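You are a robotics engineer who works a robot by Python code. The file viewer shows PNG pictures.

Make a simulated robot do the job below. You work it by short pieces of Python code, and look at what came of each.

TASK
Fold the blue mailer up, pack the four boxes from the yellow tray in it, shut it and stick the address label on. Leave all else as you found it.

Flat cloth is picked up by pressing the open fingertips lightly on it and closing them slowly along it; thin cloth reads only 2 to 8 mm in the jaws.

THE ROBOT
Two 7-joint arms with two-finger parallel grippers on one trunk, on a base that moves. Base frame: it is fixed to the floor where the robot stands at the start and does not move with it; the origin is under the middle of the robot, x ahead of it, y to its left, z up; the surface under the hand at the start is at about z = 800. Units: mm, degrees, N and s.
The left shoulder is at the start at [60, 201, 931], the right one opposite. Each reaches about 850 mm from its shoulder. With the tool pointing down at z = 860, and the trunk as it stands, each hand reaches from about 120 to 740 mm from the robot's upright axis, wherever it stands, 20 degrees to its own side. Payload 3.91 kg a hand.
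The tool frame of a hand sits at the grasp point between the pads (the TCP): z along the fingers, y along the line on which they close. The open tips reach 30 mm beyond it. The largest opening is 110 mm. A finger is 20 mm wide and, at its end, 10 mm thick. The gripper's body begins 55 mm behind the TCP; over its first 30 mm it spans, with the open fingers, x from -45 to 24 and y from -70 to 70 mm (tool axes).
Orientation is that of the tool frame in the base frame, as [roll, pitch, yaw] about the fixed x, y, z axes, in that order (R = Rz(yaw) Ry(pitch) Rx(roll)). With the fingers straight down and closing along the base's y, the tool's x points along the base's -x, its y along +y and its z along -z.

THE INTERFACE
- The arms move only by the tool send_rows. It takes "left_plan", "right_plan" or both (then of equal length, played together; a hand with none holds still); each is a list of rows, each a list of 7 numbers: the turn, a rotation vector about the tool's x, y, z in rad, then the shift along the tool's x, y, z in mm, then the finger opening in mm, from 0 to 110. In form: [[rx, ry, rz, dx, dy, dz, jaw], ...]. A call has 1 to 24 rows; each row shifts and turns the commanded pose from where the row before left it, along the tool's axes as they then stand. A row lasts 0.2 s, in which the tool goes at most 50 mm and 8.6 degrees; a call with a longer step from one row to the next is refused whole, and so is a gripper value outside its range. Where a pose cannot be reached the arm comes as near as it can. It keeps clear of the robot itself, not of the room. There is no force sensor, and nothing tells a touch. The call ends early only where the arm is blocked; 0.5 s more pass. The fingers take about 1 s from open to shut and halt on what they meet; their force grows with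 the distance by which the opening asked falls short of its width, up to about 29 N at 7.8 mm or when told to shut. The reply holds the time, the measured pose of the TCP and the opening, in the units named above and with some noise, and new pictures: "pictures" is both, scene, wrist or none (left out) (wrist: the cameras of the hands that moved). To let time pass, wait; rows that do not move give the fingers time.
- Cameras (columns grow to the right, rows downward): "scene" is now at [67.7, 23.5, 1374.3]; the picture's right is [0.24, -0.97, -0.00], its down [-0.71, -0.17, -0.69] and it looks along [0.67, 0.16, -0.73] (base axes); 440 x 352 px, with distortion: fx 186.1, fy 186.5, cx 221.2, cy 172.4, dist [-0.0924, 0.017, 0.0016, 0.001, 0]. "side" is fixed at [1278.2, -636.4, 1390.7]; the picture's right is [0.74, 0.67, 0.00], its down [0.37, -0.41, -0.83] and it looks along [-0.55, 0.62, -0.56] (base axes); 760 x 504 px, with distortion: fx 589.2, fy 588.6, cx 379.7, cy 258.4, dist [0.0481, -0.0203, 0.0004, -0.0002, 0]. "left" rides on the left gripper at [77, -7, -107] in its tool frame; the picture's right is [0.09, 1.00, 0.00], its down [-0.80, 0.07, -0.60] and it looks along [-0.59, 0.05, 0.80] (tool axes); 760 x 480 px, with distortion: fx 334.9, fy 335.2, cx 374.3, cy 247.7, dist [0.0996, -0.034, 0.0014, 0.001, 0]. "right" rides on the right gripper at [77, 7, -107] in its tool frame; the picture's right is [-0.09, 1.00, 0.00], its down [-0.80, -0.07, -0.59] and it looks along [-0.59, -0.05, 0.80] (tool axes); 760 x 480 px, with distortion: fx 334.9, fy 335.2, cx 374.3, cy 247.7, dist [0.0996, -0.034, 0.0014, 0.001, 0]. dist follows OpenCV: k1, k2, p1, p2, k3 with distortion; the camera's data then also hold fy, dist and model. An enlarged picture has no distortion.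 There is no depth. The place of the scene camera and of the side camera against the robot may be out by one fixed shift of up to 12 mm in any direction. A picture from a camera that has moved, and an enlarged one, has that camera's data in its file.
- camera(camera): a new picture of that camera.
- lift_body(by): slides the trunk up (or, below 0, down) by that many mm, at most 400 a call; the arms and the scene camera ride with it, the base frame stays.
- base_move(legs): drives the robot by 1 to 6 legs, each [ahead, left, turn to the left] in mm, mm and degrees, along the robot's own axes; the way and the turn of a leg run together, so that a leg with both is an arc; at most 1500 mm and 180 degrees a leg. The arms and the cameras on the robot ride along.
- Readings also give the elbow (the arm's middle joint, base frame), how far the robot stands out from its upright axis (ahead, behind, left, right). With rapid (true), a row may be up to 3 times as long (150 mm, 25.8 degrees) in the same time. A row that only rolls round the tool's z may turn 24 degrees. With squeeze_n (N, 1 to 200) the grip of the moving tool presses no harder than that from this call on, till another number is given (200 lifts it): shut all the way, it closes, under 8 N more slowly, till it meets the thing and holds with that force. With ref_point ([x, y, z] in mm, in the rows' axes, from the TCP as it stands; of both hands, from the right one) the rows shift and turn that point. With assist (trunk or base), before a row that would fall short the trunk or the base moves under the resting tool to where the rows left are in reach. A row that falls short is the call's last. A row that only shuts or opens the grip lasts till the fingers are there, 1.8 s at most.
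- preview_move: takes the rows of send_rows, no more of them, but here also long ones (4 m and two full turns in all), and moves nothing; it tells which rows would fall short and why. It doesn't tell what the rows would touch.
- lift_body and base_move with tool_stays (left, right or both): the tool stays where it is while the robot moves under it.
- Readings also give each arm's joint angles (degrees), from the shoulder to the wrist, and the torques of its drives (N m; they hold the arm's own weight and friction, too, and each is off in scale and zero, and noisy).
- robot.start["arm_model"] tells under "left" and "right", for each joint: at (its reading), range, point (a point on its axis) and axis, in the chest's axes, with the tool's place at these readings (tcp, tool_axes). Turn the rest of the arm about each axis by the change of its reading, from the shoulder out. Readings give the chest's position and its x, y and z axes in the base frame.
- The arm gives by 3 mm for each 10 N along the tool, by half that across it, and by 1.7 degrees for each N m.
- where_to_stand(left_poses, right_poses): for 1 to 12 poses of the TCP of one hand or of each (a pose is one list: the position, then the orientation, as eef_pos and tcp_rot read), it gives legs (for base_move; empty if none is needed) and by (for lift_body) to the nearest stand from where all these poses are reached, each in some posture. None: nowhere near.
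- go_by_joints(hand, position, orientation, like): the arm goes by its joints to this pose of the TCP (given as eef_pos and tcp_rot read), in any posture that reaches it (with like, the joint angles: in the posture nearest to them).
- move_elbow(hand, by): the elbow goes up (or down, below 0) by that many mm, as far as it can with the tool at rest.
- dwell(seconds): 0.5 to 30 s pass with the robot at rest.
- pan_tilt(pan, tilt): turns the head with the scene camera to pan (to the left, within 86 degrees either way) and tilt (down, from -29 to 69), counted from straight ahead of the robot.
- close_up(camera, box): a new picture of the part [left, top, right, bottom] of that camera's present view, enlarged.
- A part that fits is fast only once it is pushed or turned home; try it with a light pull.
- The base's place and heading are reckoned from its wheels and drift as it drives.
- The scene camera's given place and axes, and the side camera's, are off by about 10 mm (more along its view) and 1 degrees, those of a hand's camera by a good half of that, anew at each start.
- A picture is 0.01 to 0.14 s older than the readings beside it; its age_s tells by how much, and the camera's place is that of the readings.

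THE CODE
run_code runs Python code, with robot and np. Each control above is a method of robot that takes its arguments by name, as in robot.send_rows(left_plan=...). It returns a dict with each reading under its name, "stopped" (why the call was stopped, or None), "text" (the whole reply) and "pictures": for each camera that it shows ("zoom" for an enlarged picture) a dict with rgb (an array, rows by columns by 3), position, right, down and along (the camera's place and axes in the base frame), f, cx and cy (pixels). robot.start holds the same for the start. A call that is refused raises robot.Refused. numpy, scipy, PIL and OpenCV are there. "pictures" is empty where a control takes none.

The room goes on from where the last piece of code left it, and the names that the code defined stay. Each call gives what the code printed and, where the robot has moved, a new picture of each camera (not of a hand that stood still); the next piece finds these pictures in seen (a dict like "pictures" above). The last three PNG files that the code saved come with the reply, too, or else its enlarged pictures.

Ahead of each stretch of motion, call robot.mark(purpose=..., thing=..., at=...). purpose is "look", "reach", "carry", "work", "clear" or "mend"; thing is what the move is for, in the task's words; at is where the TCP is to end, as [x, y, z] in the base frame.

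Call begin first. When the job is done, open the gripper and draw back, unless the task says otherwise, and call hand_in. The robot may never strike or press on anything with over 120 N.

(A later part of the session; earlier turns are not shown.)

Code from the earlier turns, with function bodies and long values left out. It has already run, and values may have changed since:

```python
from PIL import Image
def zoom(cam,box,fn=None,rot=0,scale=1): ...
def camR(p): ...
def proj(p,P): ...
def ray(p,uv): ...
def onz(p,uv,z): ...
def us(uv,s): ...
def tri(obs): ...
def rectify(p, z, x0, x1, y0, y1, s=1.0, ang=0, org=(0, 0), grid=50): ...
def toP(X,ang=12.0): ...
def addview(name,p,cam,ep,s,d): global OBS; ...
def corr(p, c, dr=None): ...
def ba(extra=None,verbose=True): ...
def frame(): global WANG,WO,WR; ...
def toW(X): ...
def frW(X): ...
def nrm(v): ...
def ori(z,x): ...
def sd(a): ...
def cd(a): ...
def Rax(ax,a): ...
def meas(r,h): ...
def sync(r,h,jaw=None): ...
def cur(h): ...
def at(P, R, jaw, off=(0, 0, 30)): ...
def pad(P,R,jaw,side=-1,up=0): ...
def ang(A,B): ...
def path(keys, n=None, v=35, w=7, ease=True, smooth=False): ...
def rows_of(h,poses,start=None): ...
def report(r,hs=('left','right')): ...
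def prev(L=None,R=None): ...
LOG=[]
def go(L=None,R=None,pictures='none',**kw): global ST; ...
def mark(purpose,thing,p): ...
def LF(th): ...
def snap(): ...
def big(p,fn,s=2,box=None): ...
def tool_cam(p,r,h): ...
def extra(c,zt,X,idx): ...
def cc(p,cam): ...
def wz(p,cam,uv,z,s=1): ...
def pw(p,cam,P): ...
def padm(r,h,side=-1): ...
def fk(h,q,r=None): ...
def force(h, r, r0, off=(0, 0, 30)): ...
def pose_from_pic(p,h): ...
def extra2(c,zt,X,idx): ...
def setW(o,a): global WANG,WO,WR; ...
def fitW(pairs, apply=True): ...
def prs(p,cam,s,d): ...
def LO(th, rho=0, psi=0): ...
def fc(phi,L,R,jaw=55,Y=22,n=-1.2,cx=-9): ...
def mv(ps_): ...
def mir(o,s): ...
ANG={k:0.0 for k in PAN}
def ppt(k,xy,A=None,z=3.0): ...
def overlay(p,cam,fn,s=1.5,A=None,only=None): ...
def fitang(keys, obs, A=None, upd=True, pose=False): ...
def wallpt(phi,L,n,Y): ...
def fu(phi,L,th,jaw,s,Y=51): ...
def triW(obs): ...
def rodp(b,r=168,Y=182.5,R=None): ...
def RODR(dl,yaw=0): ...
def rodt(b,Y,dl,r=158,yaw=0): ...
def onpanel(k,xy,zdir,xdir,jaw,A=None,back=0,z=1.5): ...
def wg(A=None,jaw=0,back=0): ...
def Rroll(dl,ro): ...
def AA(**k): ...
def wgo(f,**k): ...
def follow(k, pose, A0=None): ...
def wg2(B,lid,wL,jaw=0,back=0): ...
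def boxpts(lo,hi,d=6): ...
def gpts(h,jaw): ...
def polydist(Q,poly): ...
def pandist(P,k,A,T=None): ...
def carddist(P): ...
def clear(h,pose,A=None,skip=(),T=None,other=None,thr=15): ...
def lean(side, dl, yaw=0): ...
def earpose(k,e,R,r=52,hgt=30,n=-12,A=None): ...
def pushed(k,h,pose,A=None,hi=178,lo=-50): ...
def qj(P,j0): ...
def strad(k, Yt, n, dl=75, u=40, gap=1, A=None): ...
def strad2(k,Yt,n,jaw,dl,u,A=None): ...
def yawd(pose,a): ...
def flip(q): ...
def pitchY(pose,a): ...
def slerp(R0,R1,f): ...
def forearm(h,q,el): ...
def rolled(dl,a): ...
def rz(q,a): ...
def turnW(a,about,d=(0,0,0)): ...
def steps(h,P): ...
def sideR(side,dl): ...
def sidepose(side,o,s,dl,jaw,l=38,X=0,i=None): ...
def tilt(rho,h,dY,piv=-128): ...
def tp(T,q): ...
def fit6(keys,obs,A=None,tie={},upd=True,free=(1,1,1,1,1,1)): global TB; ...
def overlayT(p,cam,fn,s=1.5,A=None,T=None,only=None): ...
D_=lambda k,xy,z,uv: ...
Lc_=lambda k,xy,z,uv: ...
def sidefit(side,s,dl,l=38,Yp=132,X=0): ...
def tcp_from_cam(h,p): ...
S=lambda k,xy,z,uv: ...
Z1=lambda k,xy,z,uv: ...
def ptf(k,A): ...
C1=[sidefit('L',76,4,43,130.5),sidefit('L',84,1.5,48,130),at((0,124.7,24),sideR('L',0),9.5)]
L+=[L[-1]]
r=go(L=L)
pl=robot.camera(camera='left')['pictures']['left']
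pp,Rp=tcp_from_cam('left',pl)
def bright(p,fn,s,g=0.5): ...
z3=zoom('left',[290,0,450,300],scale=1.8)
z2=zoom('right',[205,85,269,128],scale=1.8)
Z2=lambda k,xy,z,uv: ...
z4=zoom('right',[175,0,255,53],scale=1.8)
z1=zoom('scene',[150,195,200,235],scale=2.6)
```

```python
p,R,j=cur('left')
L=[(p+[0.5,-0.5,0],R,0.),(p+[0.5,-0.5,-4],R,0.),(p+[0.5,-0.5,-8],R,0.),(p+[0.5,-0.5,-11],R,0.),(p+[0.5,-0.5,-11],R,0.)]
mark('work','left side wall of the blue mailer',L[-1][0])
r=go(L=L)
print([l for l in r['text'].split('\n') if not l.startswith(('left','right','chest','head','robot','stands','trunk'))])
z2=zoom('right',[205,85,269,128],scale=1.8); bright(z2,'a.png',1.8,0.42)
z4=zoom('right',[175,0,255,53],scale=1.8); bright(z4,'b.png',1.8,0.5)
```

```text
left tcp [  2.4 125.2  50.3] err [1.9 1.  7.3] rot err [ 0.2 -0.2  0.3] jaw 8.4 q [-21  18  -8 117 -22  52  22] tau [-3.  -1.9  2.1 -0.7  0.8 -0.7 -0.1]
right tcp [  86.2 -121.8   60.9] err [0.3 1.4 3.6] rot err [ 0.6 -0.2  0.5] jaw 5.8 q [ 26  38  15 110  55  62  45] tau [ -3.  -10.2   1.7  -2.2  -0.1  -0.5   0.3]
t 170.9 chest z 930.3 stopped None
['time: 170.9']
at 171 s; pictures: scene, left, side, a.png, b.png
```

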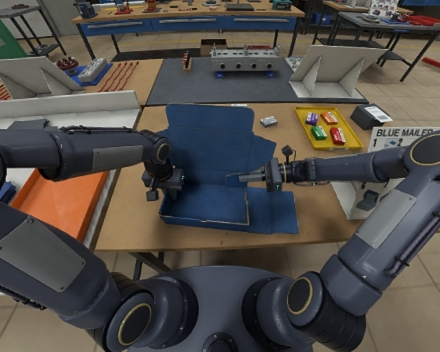

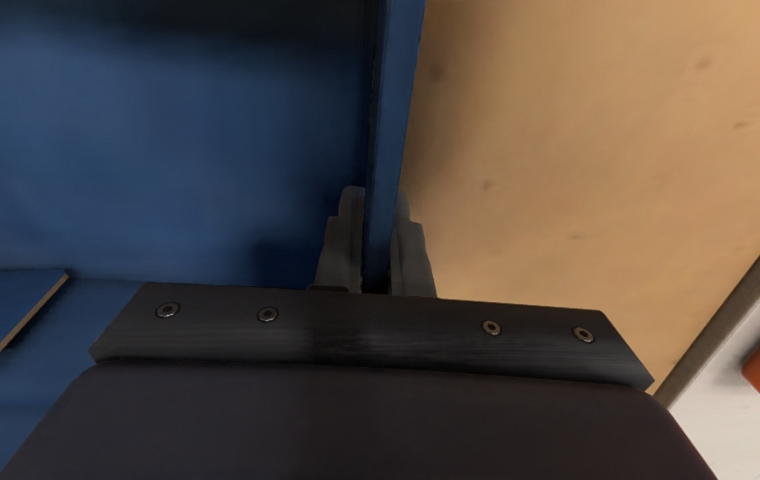

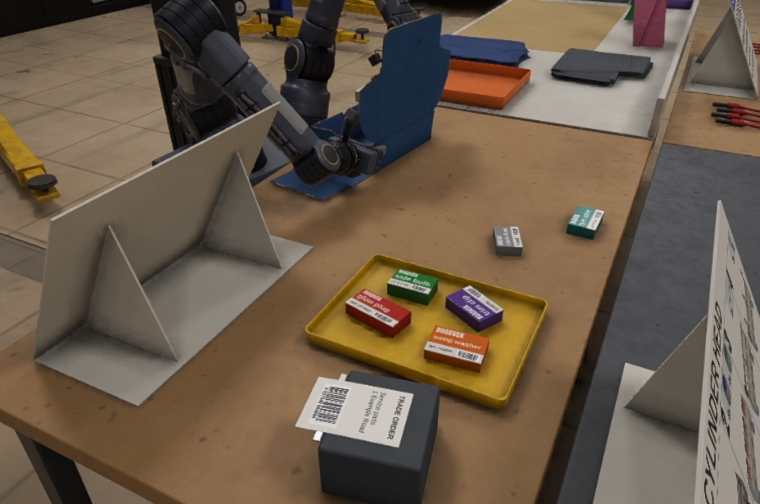

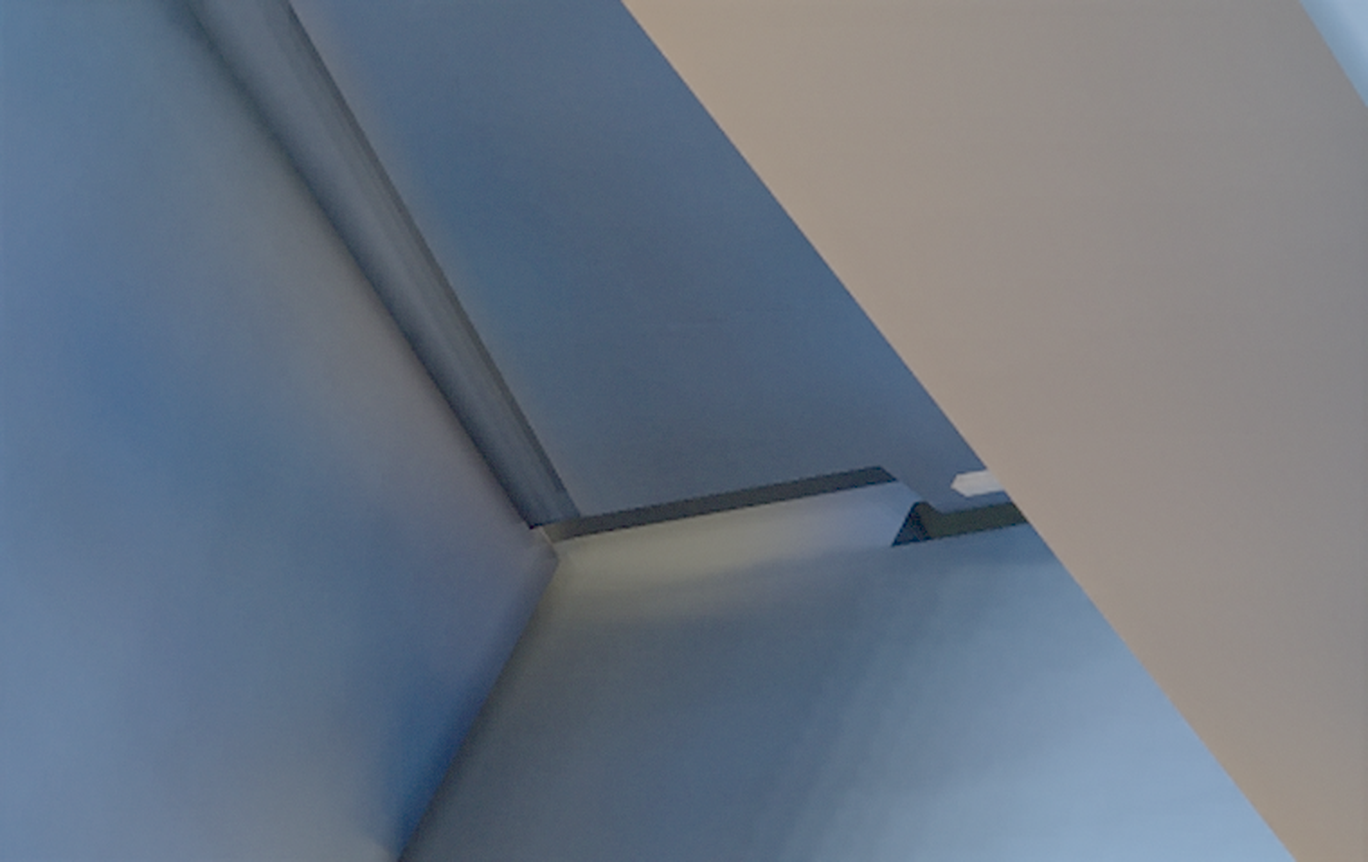

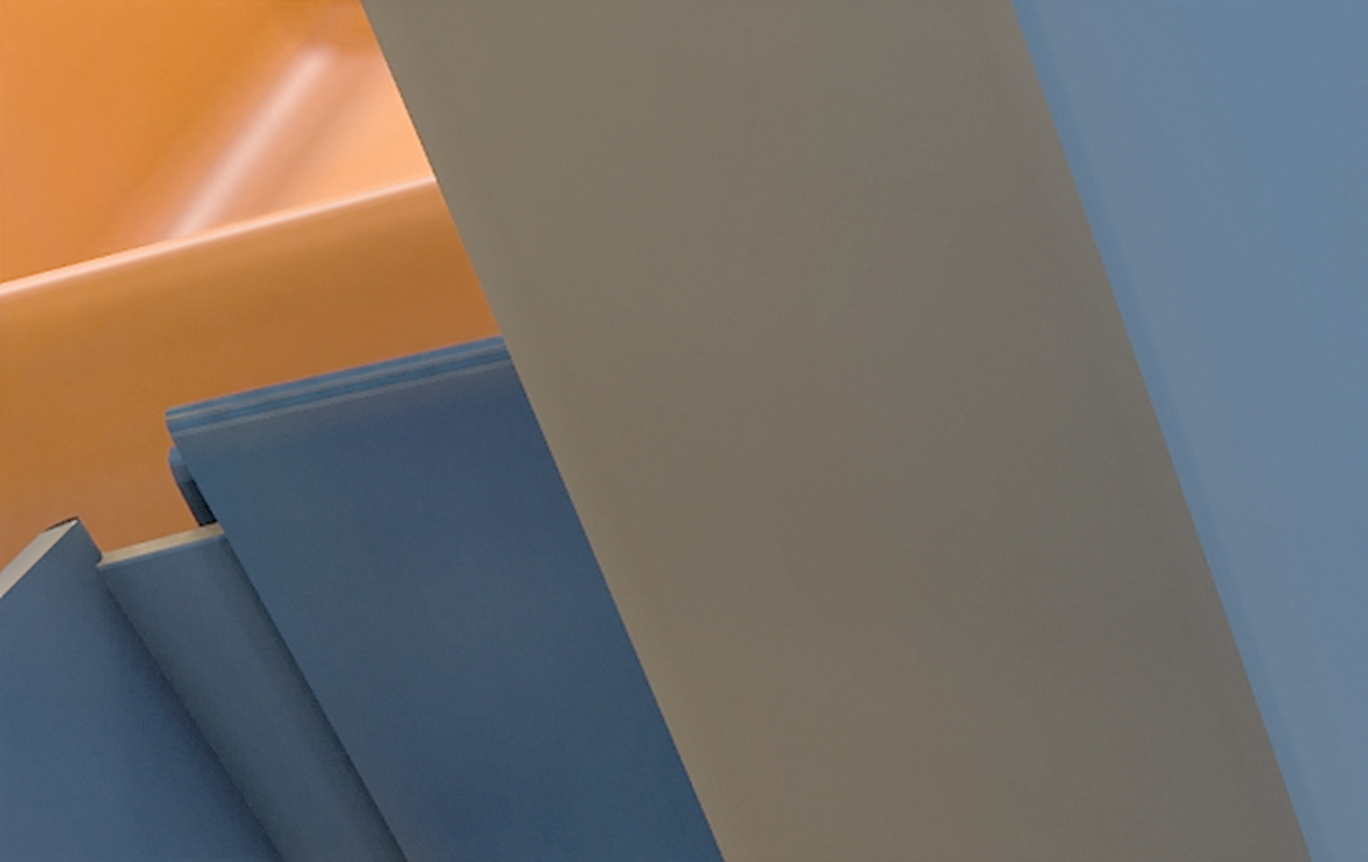

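```python
ANG.update(oL=90,sL=82,iL=98,B=84,F=81,eFL=90,eBL=90)
def palm(side,pt,zt,X,jaw,Y=124.8):
    sy=1 if side=='L' else -1
    return at((X,sy*Y,zt),Rax((0,1,0),-pt)@sideR(side,0),jaw)
q=palm('L',26,18,22,7); print(q[1][:,2],clear('left',q,thr=12))
pm=meas(r,'left'); p0=(np.array([1,124.8,51.]),cur('left')[1],7.)
L=[p0]+path([p0,palm('L',13,20,12,7),q],n=5,ease=False,smooth=True)+path([q,palm('L',26,5,22,7)],n=4,ease=False); L+=[L[-1]]*2
fb=follow('B',cur('right'))
Rh=[cur('right')]*2+path([cur('right'),fb(B=89)],n=4)
prev(L=L,R=Rh)
mark('work','left side wall of the blue mailer',L[-1][0])
r=go(L=L,R=Rh)
print([l for l in r['text'].split('\n') if not l.startswith(('left','right','chest','head','robot','stands','trunk'))])
z2=zoom('right',[195,85,275,138],scale=1.8); bright(z2,'a.png',1.8,0.42)
z1=zoom('scene',[125,155,285,275],scale=2.5); bright(z1,'b.png',2.5,0.6)
```

```text
[ 0.4  0.  -0.9] [(-1.2, 'f+', 'oL'), (-1.2, 'f+', 'sL'), (-1.2, 'f-', 'iL'), (-0.8, 'f-', 'sL'), (1.8, 'f+', 'eBL'), (2.1, 'f+', 'eFL'), (2.2, 'f-', 'eBL'), (2.5, 'f-', 'eFL'), (2.9, 'body', 'sL'), (3.6, 'body', 'iL'), (4.3, 'body', 'oL'), (5.1, 'body', 'eFL'), (5.2, 'f+', 'iL'), (5.2, 'f-', 'oL'), (10.6, 'f+', 'base'), (10.6, 'f-', 'base')]
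preview 12 every row is in reach
left tcp [  8.4 125.7  39.9] err [-0.4  0.9  7.9] rot err [-0.2  1.1 -0.3] jaw 10.2 q [-29  11 -16 134 -52  23  50] tau [-3.5  3.8  4.   3.5  1.4 -1.3  0.1]
right tcp [  82.5 -126.4   60.7] err [ 1.5 -3.1  3.3] rot err [ 0.4  0.1 -0. ] jaw 5.9 q [ 28  37  16 112  56  60  39] tau [-5.2 -9.4  3.4 -0.9 -0.5 -0.2 -0. ]
t 173.4 chest z 930.4 stopped None
['time: 173.4']
at 175 s; pictures: scene, right, left, side, a.png, b.png
```

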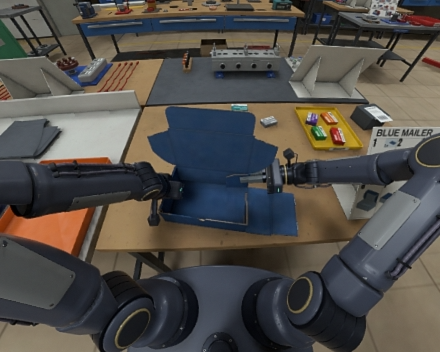

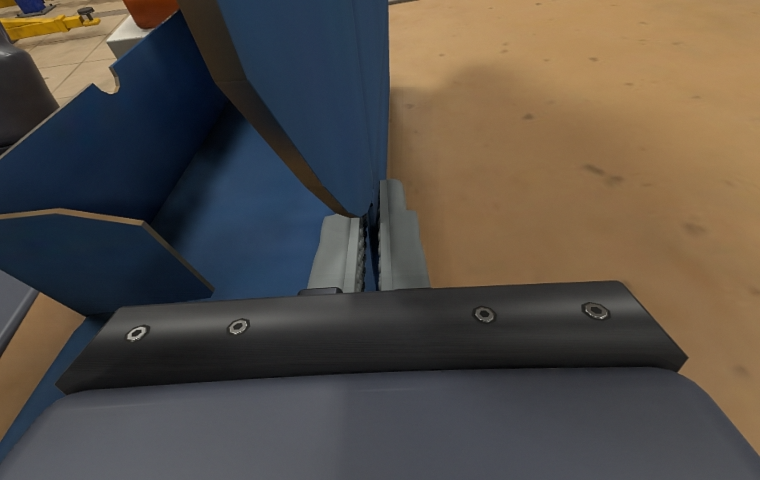

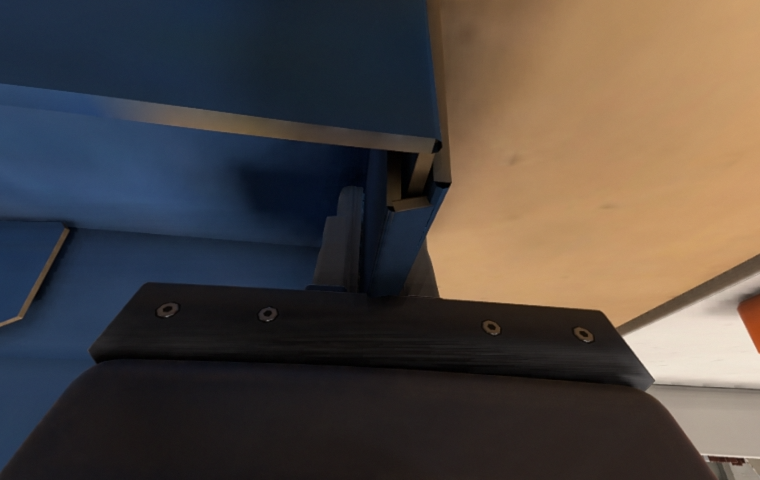

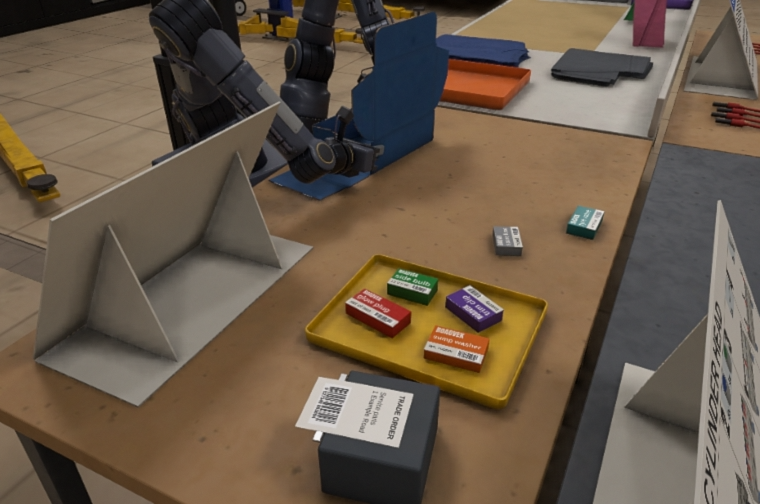

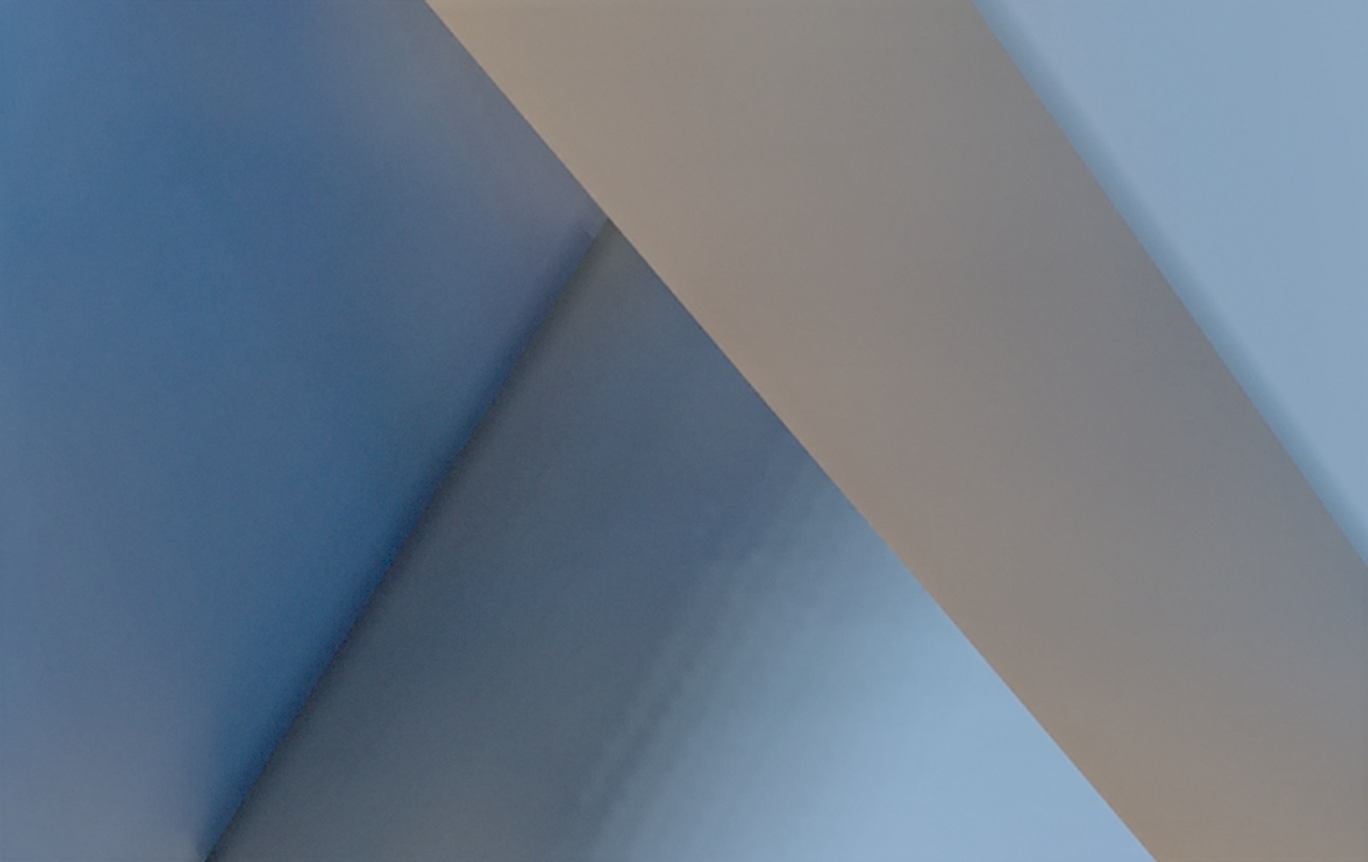

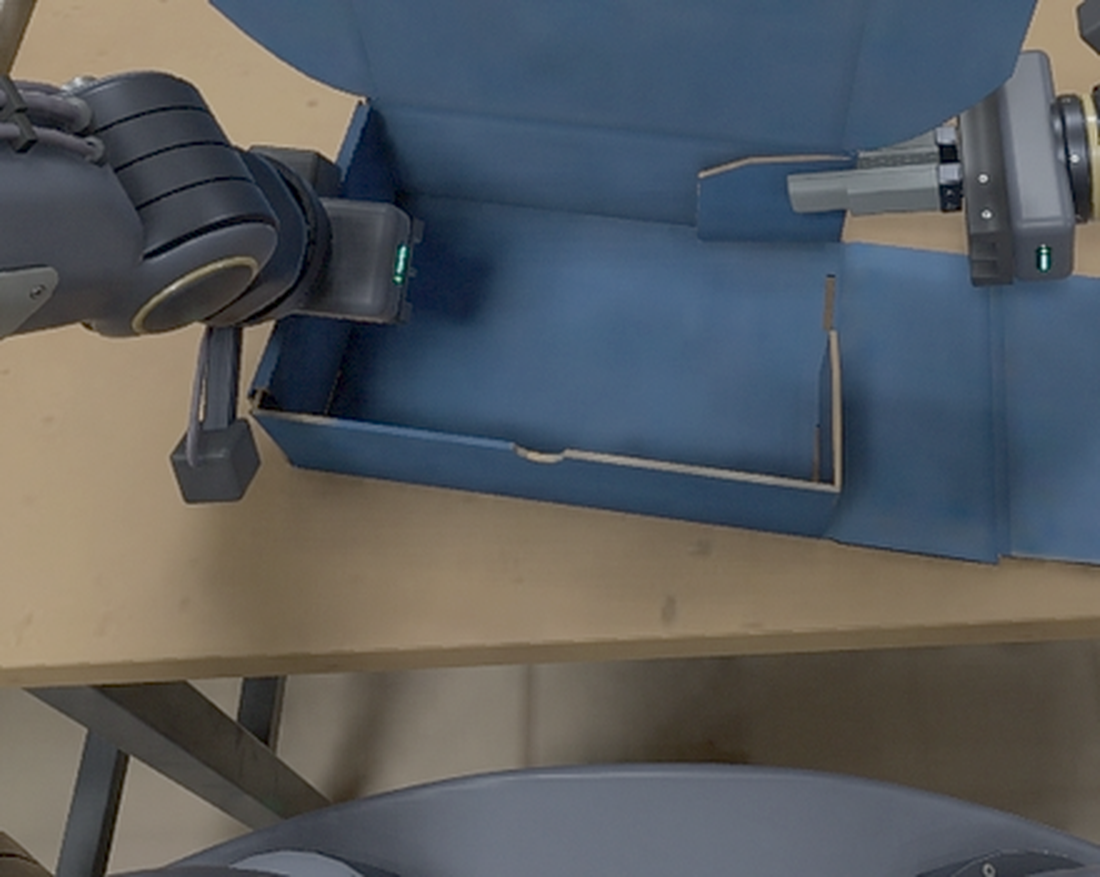

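```python
z3=zoom('left',[340,120,480,240],scale=1.8); bright(z3,'a.png',1.8,0.5)
z1=zoom('scene',[155,172,215,228],scale=2.6); bright(z1,'b.png',2.6,0.42)
pl=robot.camera(camera='left')['pictures']['left']; pp,Rp=tcp_from_cam('left',pl); print(pp,cur('left')[0])
```

```text
[  7.5 124.2  37.8] [  8.8 124.8  32. ]
at 176 s; pictures: a.png, b.png
```

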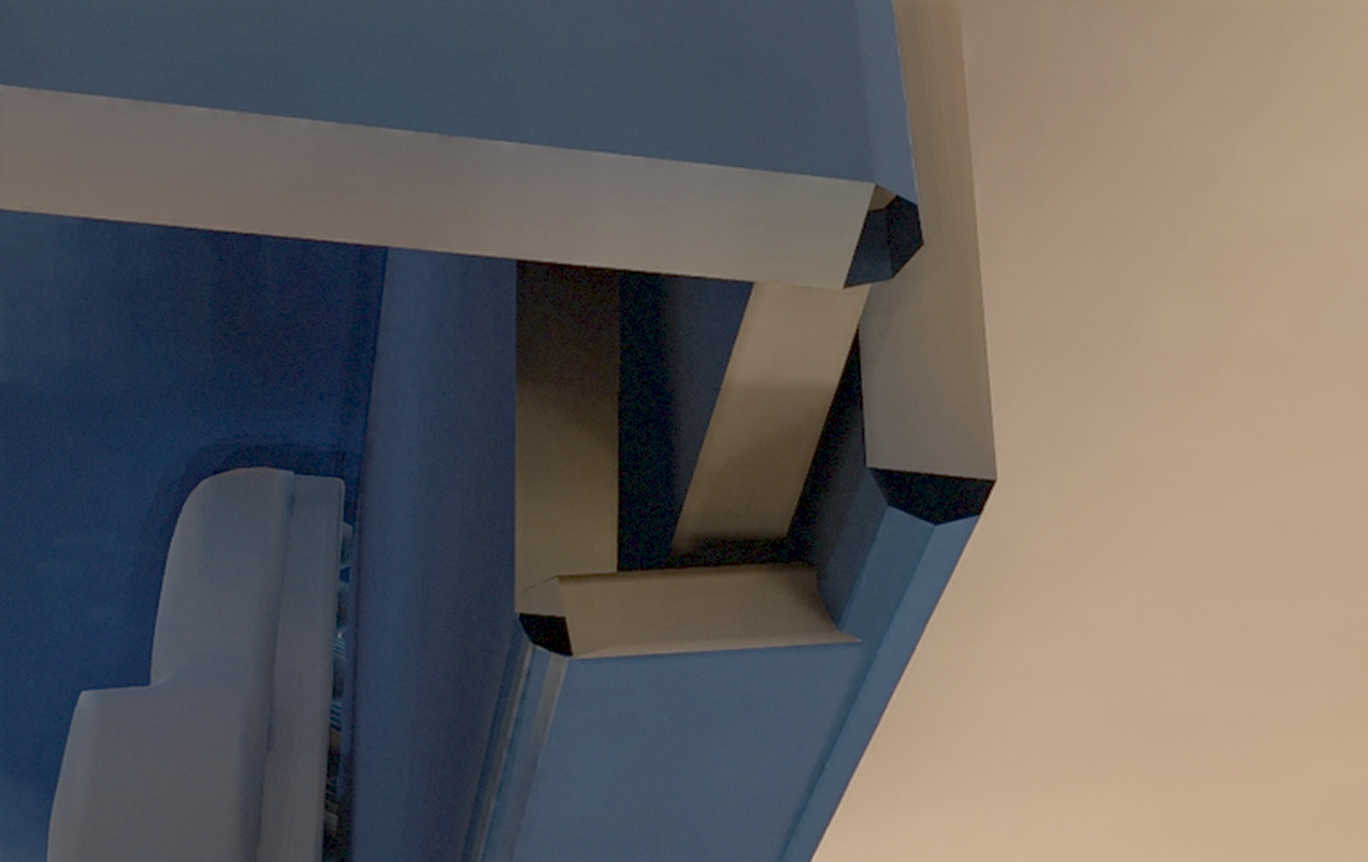

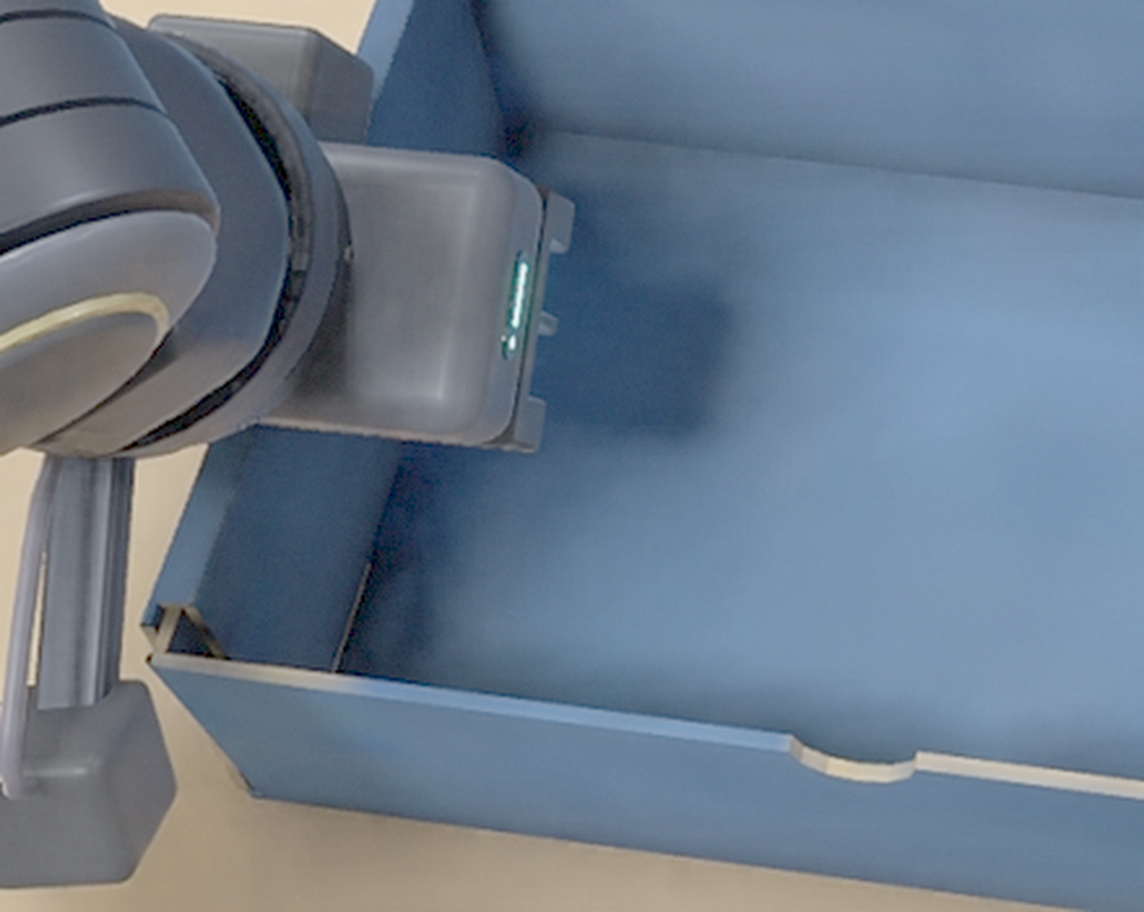

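```python
print(toW(pl['position']),z3['f'])
pb=zoom('scene',[125,155,285,275],scale=2.5)
Z3=lambda k,xy,z,uv:(z3,'left',1.8,k,xy,z,uv)
obs=[Z3('F',(-157.7,125.5),0,(876,183)),Z3('F',(-157.7,125.5),3,(846,288)),Z3('oL',(-82.6,205.5),0,(996,480)),Z3('oL',(-82.6,205.5),3,(868,468)),Z3('sL',(-78.5,212),0,(571,657)),Z3('iL',(-78.5,212),0,(517,613)),
S('F',(-157.7,-125.5),1.5,(837,488)),S('oR',(-82.6,-205.5),3,(998,561)),S('B',(158,-122),3,(851,153)),S('B',(158,122),3,(366,98)),S('F',(-157.7,125.5),1.5,(253,409)),S('base',(-84,128),0,(291,465)),S('eFR',(-140,-202),1.5,(833,333))]
y=fit6(['B','F','oL','sL','iL','eFR'],obs,free=(1,1,0,0,0,1),upd=False)
y=fit6(['B','F','oL','sL','iL','eFR'],obs,free=(1,1,1,1,1,1),upd=False)
overlayT(pl,'left','a.png',1.8)
```

```text
[-107.2  118.3  103. ] 1355.4
{'B': 85.4, 'F': 87.3, 'oL': 90.2, 'sL': 85.2, 'iL': 67.3, 'eFR': 93.7} xyz,rpy [ 0.9  1.5  0.   0.   0.  -1.1] 
res [3.1 8.  8.4 5.1 4.5 5.1 2.1 0.8 1.2 2.3 2.1 5.4 0.6]
{'B': 88.4, 'F': 87.0, 'oL': 90.2, 'sL': 83.0, 'iL': 75.1, 'eFR': 93.8} xyz,rpy [ 5.   1.6  1.2  0.3 -2.4 -1.5] 
res [2.9 7.  1.3 8.5 9.7 0.6 1.1 1.4 0.1 1.  1.2 1.9 0.1]
at 176 s; pictures: a.png
```

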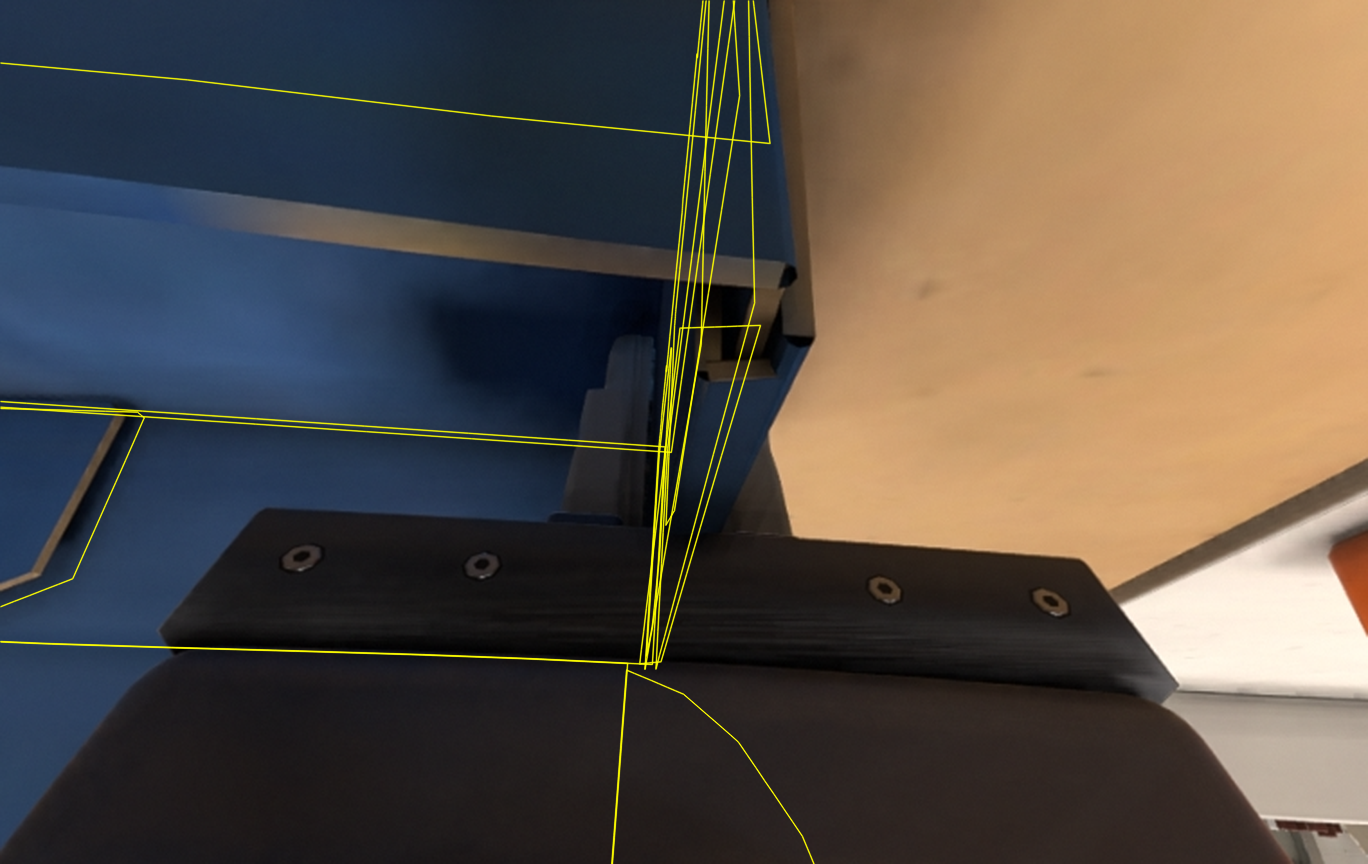

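```python
def rail(side,pt,X,z,jaw,Y=124.8,yaw=0):
    sy=1 if side=='L' else -1
    return at((X,sy*Y,z),Rax((0,0,1),yaw)@Rax((0,1,0),-pt)@sideR(side,0),jaw,(24,0,-55))
q=rail('L',32,-37,65,7,Y=126,yaw=-1.5)
print(q[0]+30*q[1][:,2],(cur('left')[0]+cur('left')[1]@[24,0,-55]))
L=path([cur('left'),q],n=4,ease=False); L+=[L[-1]]*3
p,R,j=cur('right'); Rh=path([cur('right'),(p+[1,-2.5,0.5],R,j)],n=2)
prev(L=L,R=Rh)
mark('work','left side wall of the blue mailer',q[0])
r=go(L=L,R=Rh)
print([l for l in r['text'].split('\n') if not l.startswith(('left','right','chest','head','robot','stands','trunk'))])
m=meas(r,'left'); print('rail',m[0]+m[1]@[24,0,-55],'tip',m[0]+m[1]@[0,0,30])
z3=zoom('left',[340,120,480,280],scale=1.8); bright(z3,'a.png',1.8,0.5)
z1=zoom('scene',[155,172,215,228],scale=2.6); bright(z1,'b.png',2.6,0.42)
```

```text
[ 28.4 124.3   5.6] [-36.8 124.8  70.9]
preview 7 every row is in reach
STOPPED stopped in row 4 (left hand): the arm was blocked; the commanded pose is now the measured one
time: 177.2
left_eef_pos: [354.0, 484.2, 839.9]
left_tcp_rot: [179.7, 27.1, -175.3]
left_gripper_width: 9.2
left_joint angles: [-32.4, 10.9, -19.1, 135.0, -58.2, 20.7, 55.0]
left_joint torques: [-3.32, 1.12, 2.62, -0.01, 0.59, -1.68, -0.07]
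left_elbow: [65.8, 546.8, 1256.6]
right_eef_pos: [451.4, 242.6, 860.8]
right_tcp_rot: [-174.5, -76.6, 92.1]
right_gripper_width: 5.9
right_joint angles: [27.5, 36.9, 15.7, 111.3, 55.8, 60.7, 39.4]
right_joint torques: [-4.15, -11.09, 3.48, -3.17, 0.57, 0.45, 0.01]
right_elbow: [324.7, -75.4, 1149.0]
left joints allow a turn about the tool's z of: [240.0, -240.0]
right joints allow a turn about the tool's z of: [140.0, -310.0]
trunk travel left (down, up): [-376.0, 214.0]
robot x, y, heading: [11.7, 252.6, 12.0]
stands out: [482.0, 287.0, 349.0, 456.0]
chest position: [11.8, 249.0, 929.7]
chest axes: [[0.9781, 0.208, -0.0004], [-0.208, 0.9781, -0.0001], [0.0004, 0.0001, 1.0]]
head pan, tilt: [0.0, 52.1]
stopped in row 4 (left hand): the arm was blocked; the commanded pose is now the measured one
left tcp [ 10.5 123.7  40. ] err [-2.  -1.   8.9] rot err [0.4 4.9 0.4] jaw 9.2 q [-32  11 -19 135 -58  21  55] tau [-3.3  1.1  2.6 -0.   0.6 -1.7 -0.1]
right tcp [  82.5 -126.7   60.9] err [ 0.4 -0.9  3. ] rot err [ 0.6  0.2 -0. ] jaw 5.9 q [ 28  37  16 111  56  61  39] tau [ -4.2 -11.1   3.5  -3.2   0.6   0.5   0. ]
t 177.2 chest z 929.7 stopped stopped in row 4 (left hand): the arm was blocked; the commanded pose is now the measured one
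['time: 177.2', 'stopped in row 4 (left hand): the arm was blocked; the commanded pose is now the measured one']
rail [-35.9 124.4  78. ] tip [ 24.2 123.6  13.3]
at 177 s; pictures: scene, side, a.png, b.png
```

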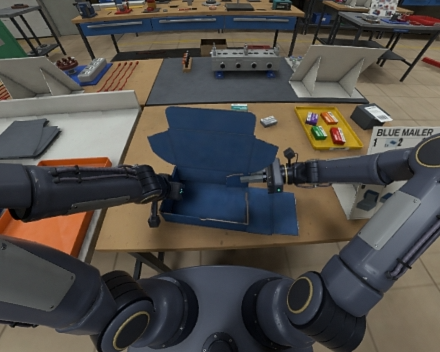

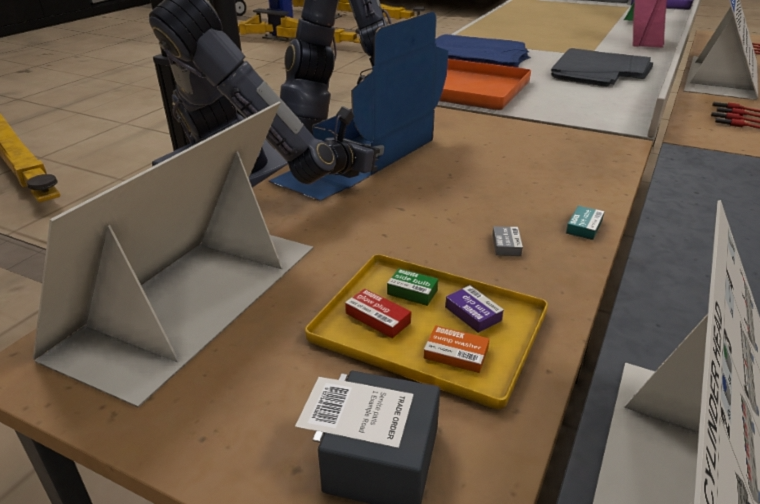

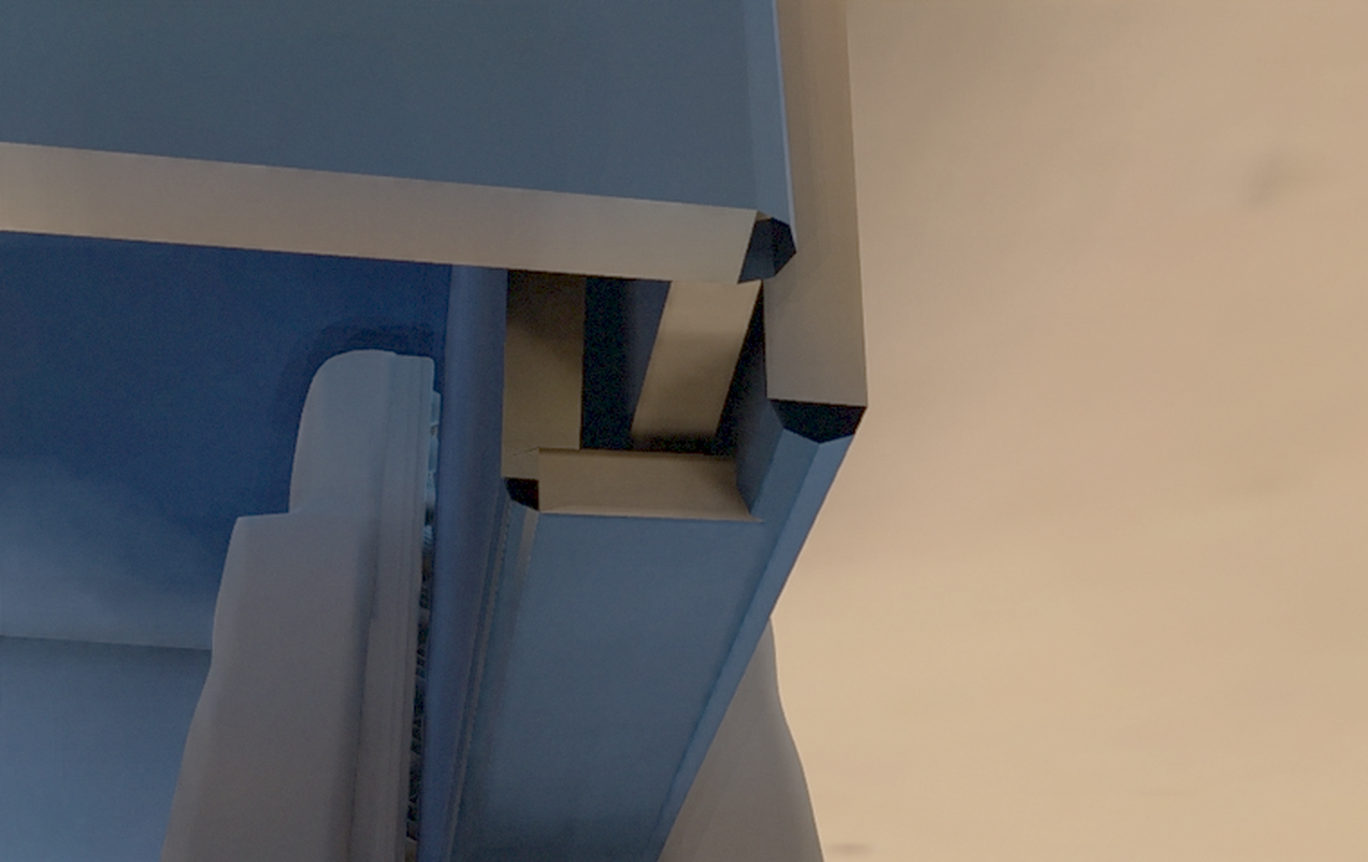

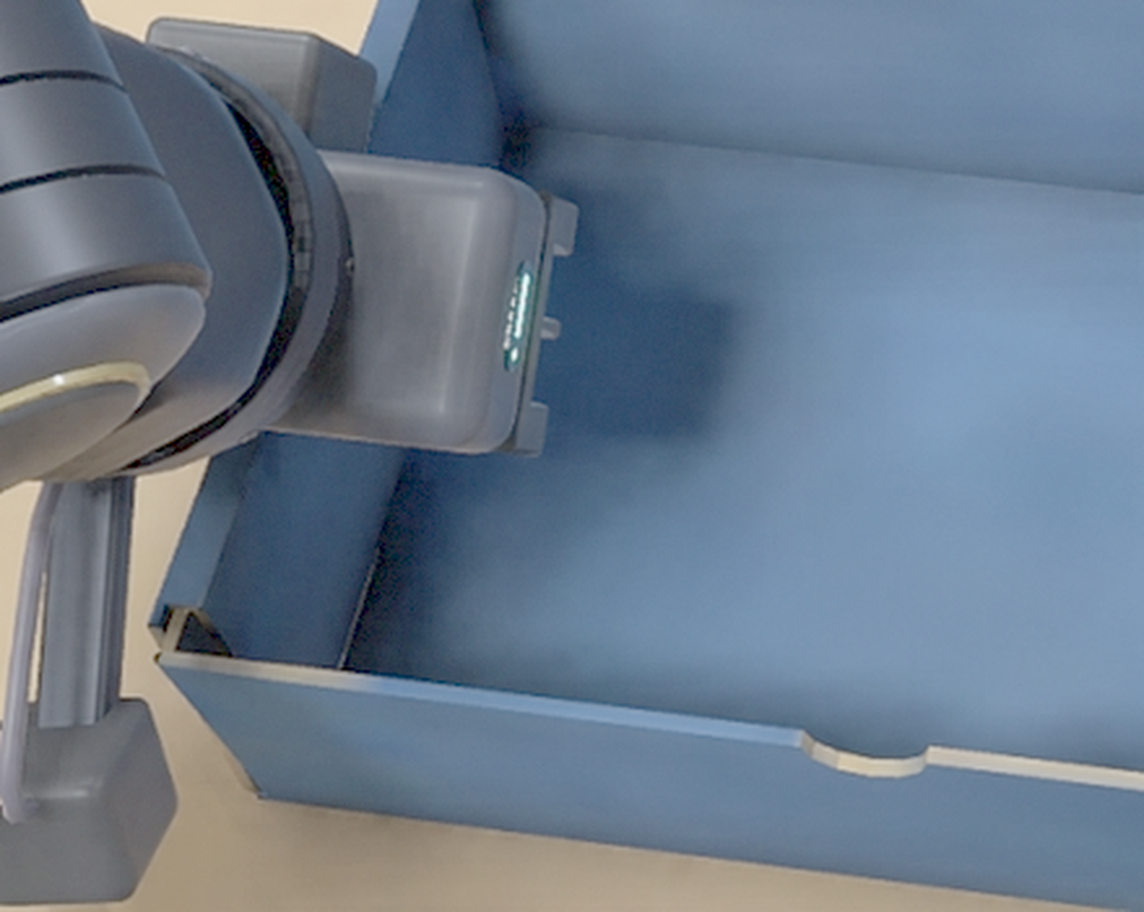

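```python
sync(r,'left',7.); sync(r,'right',0.)
p,R,j=cur('left')
L=[(p+[0,0,1],R,22.),(p+[0,0,4],R,22.),(p+[0,0,7],R,22.),(p+[0,0,7],R,22.)]
mark('work','left side wall of the blue mailer',L[-1][0])
r=go(L=L)
print([l for l in r['text'].split('\n') if not l.startswith(('left','right','chest','head','robot','stands','trunk'))])
z3=zoom('left',[320,90,480,280],scale=1.8); bright(z3,'a.png',1.8,0.5)
z1=zoom('scene',[155,172,215,228],scale=2.6); bright(z1,'b.png',2.6,0.42)
```

```text
left tcp [ 13.8 124.2  46.2] err [ 3.3  0.5 -0.8] rot err [ 0.2 -2.  -0.1] jaw 21.5 q [-34  10 -20 136 -63  20  59] tau [-2.  -5.   1.  -4.  -0.3 -0.3 -0. ]
right tcp [  83.7 -125.5   60.6] err [ 1.2  1.2 -0.3] rot err [-0.2  0.   0.1] jaw 5.9 q [ 28  37  16 111  56  60  39] tau [ -3.9 -11.4   3.7  -2.5   0.4   0.8   0.1]
t 179.1 chest z 931.0 stopped None
['time: 179.1']
at 179 s; pictures: scene, left, side, a.png, b.png
```

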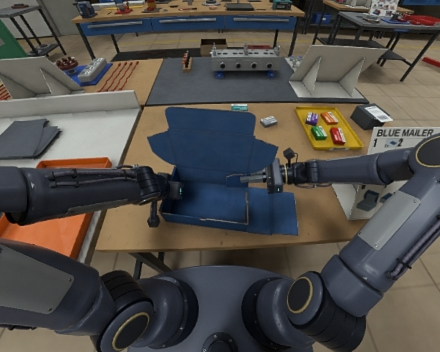

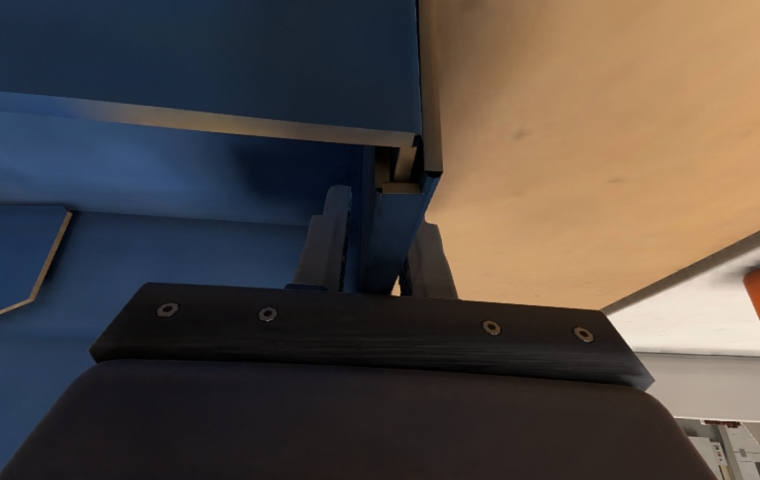

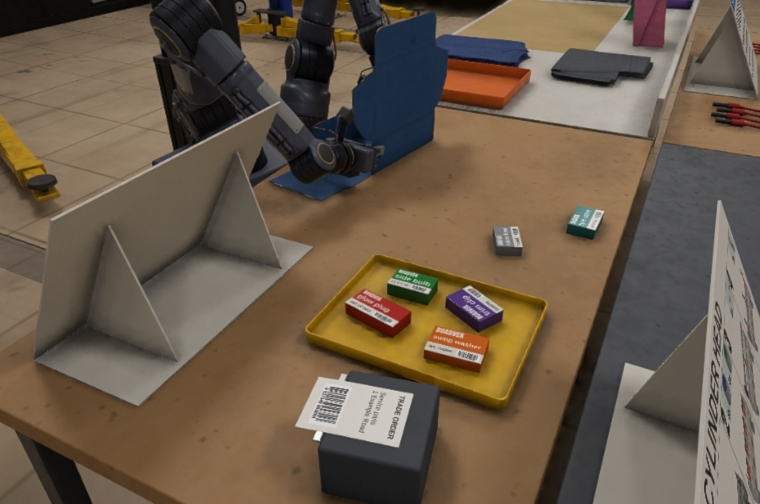

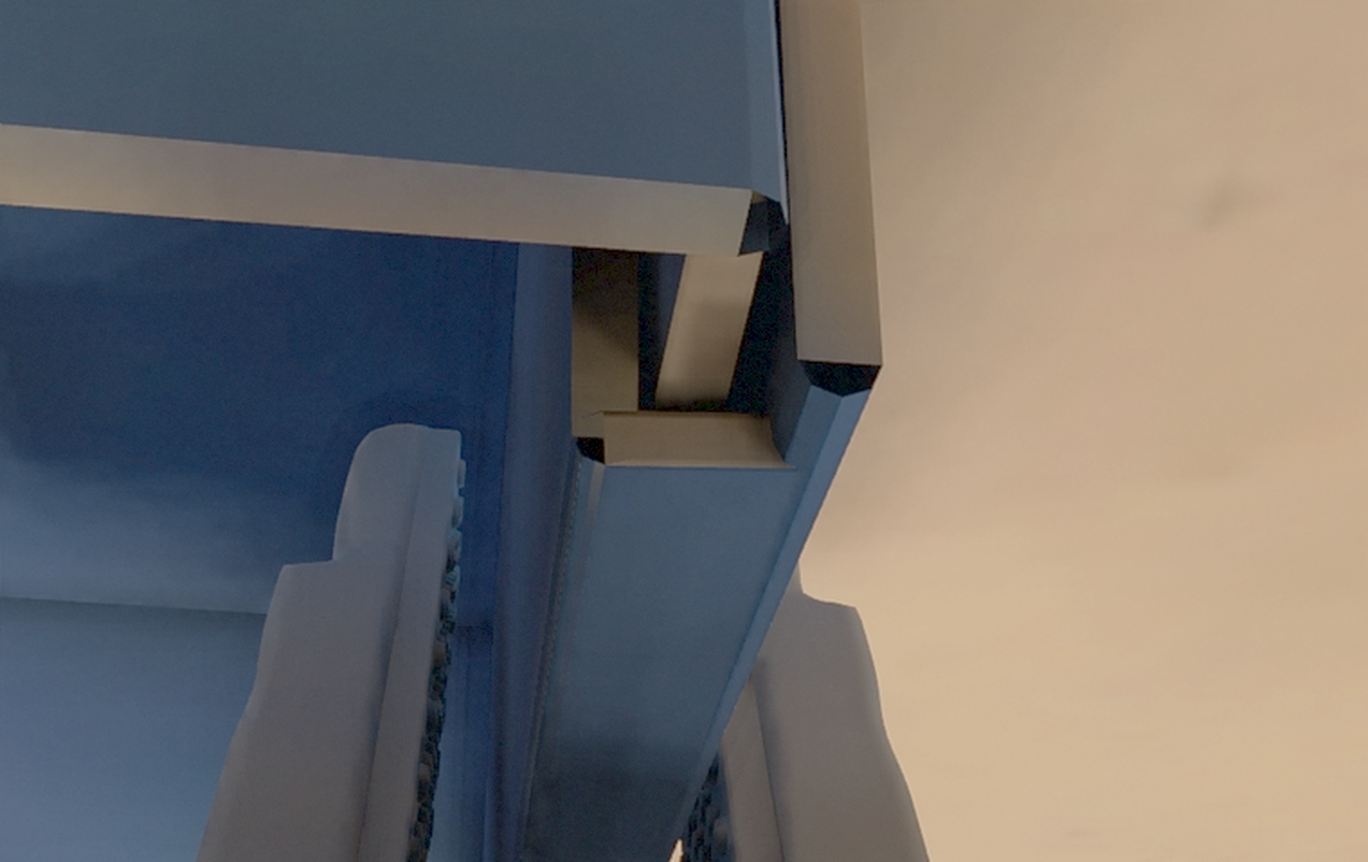

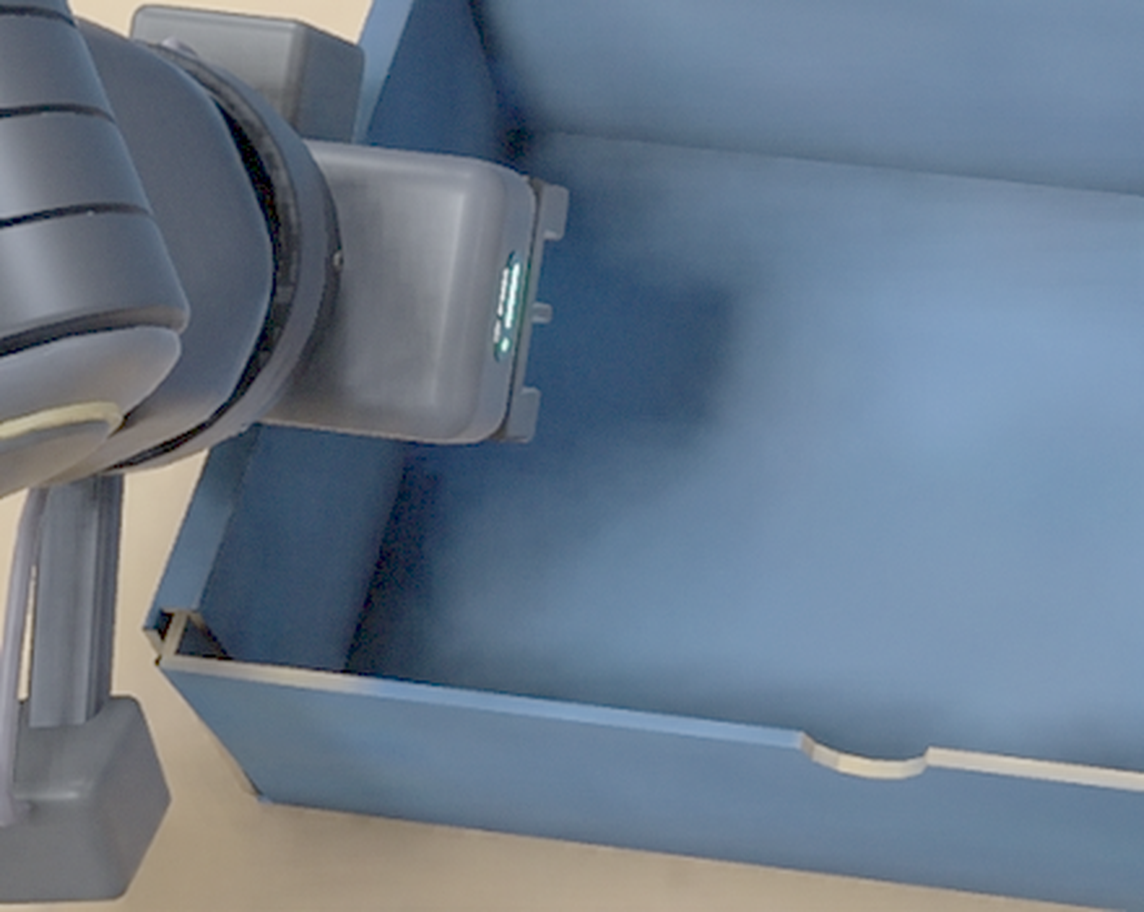

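```python
pb=zoom('scene',[115,125,315,285],'b.png',scale=2.5)
pa=zoom('side',[255,0,555,230],'a.png',scale=2)
pl=robot.camera(camera='left')['pictures']['left']; pr=robot.camera(camera='right')['pictures']['right']
```

```text
at 179 s; pictures: b.png, a.png
```

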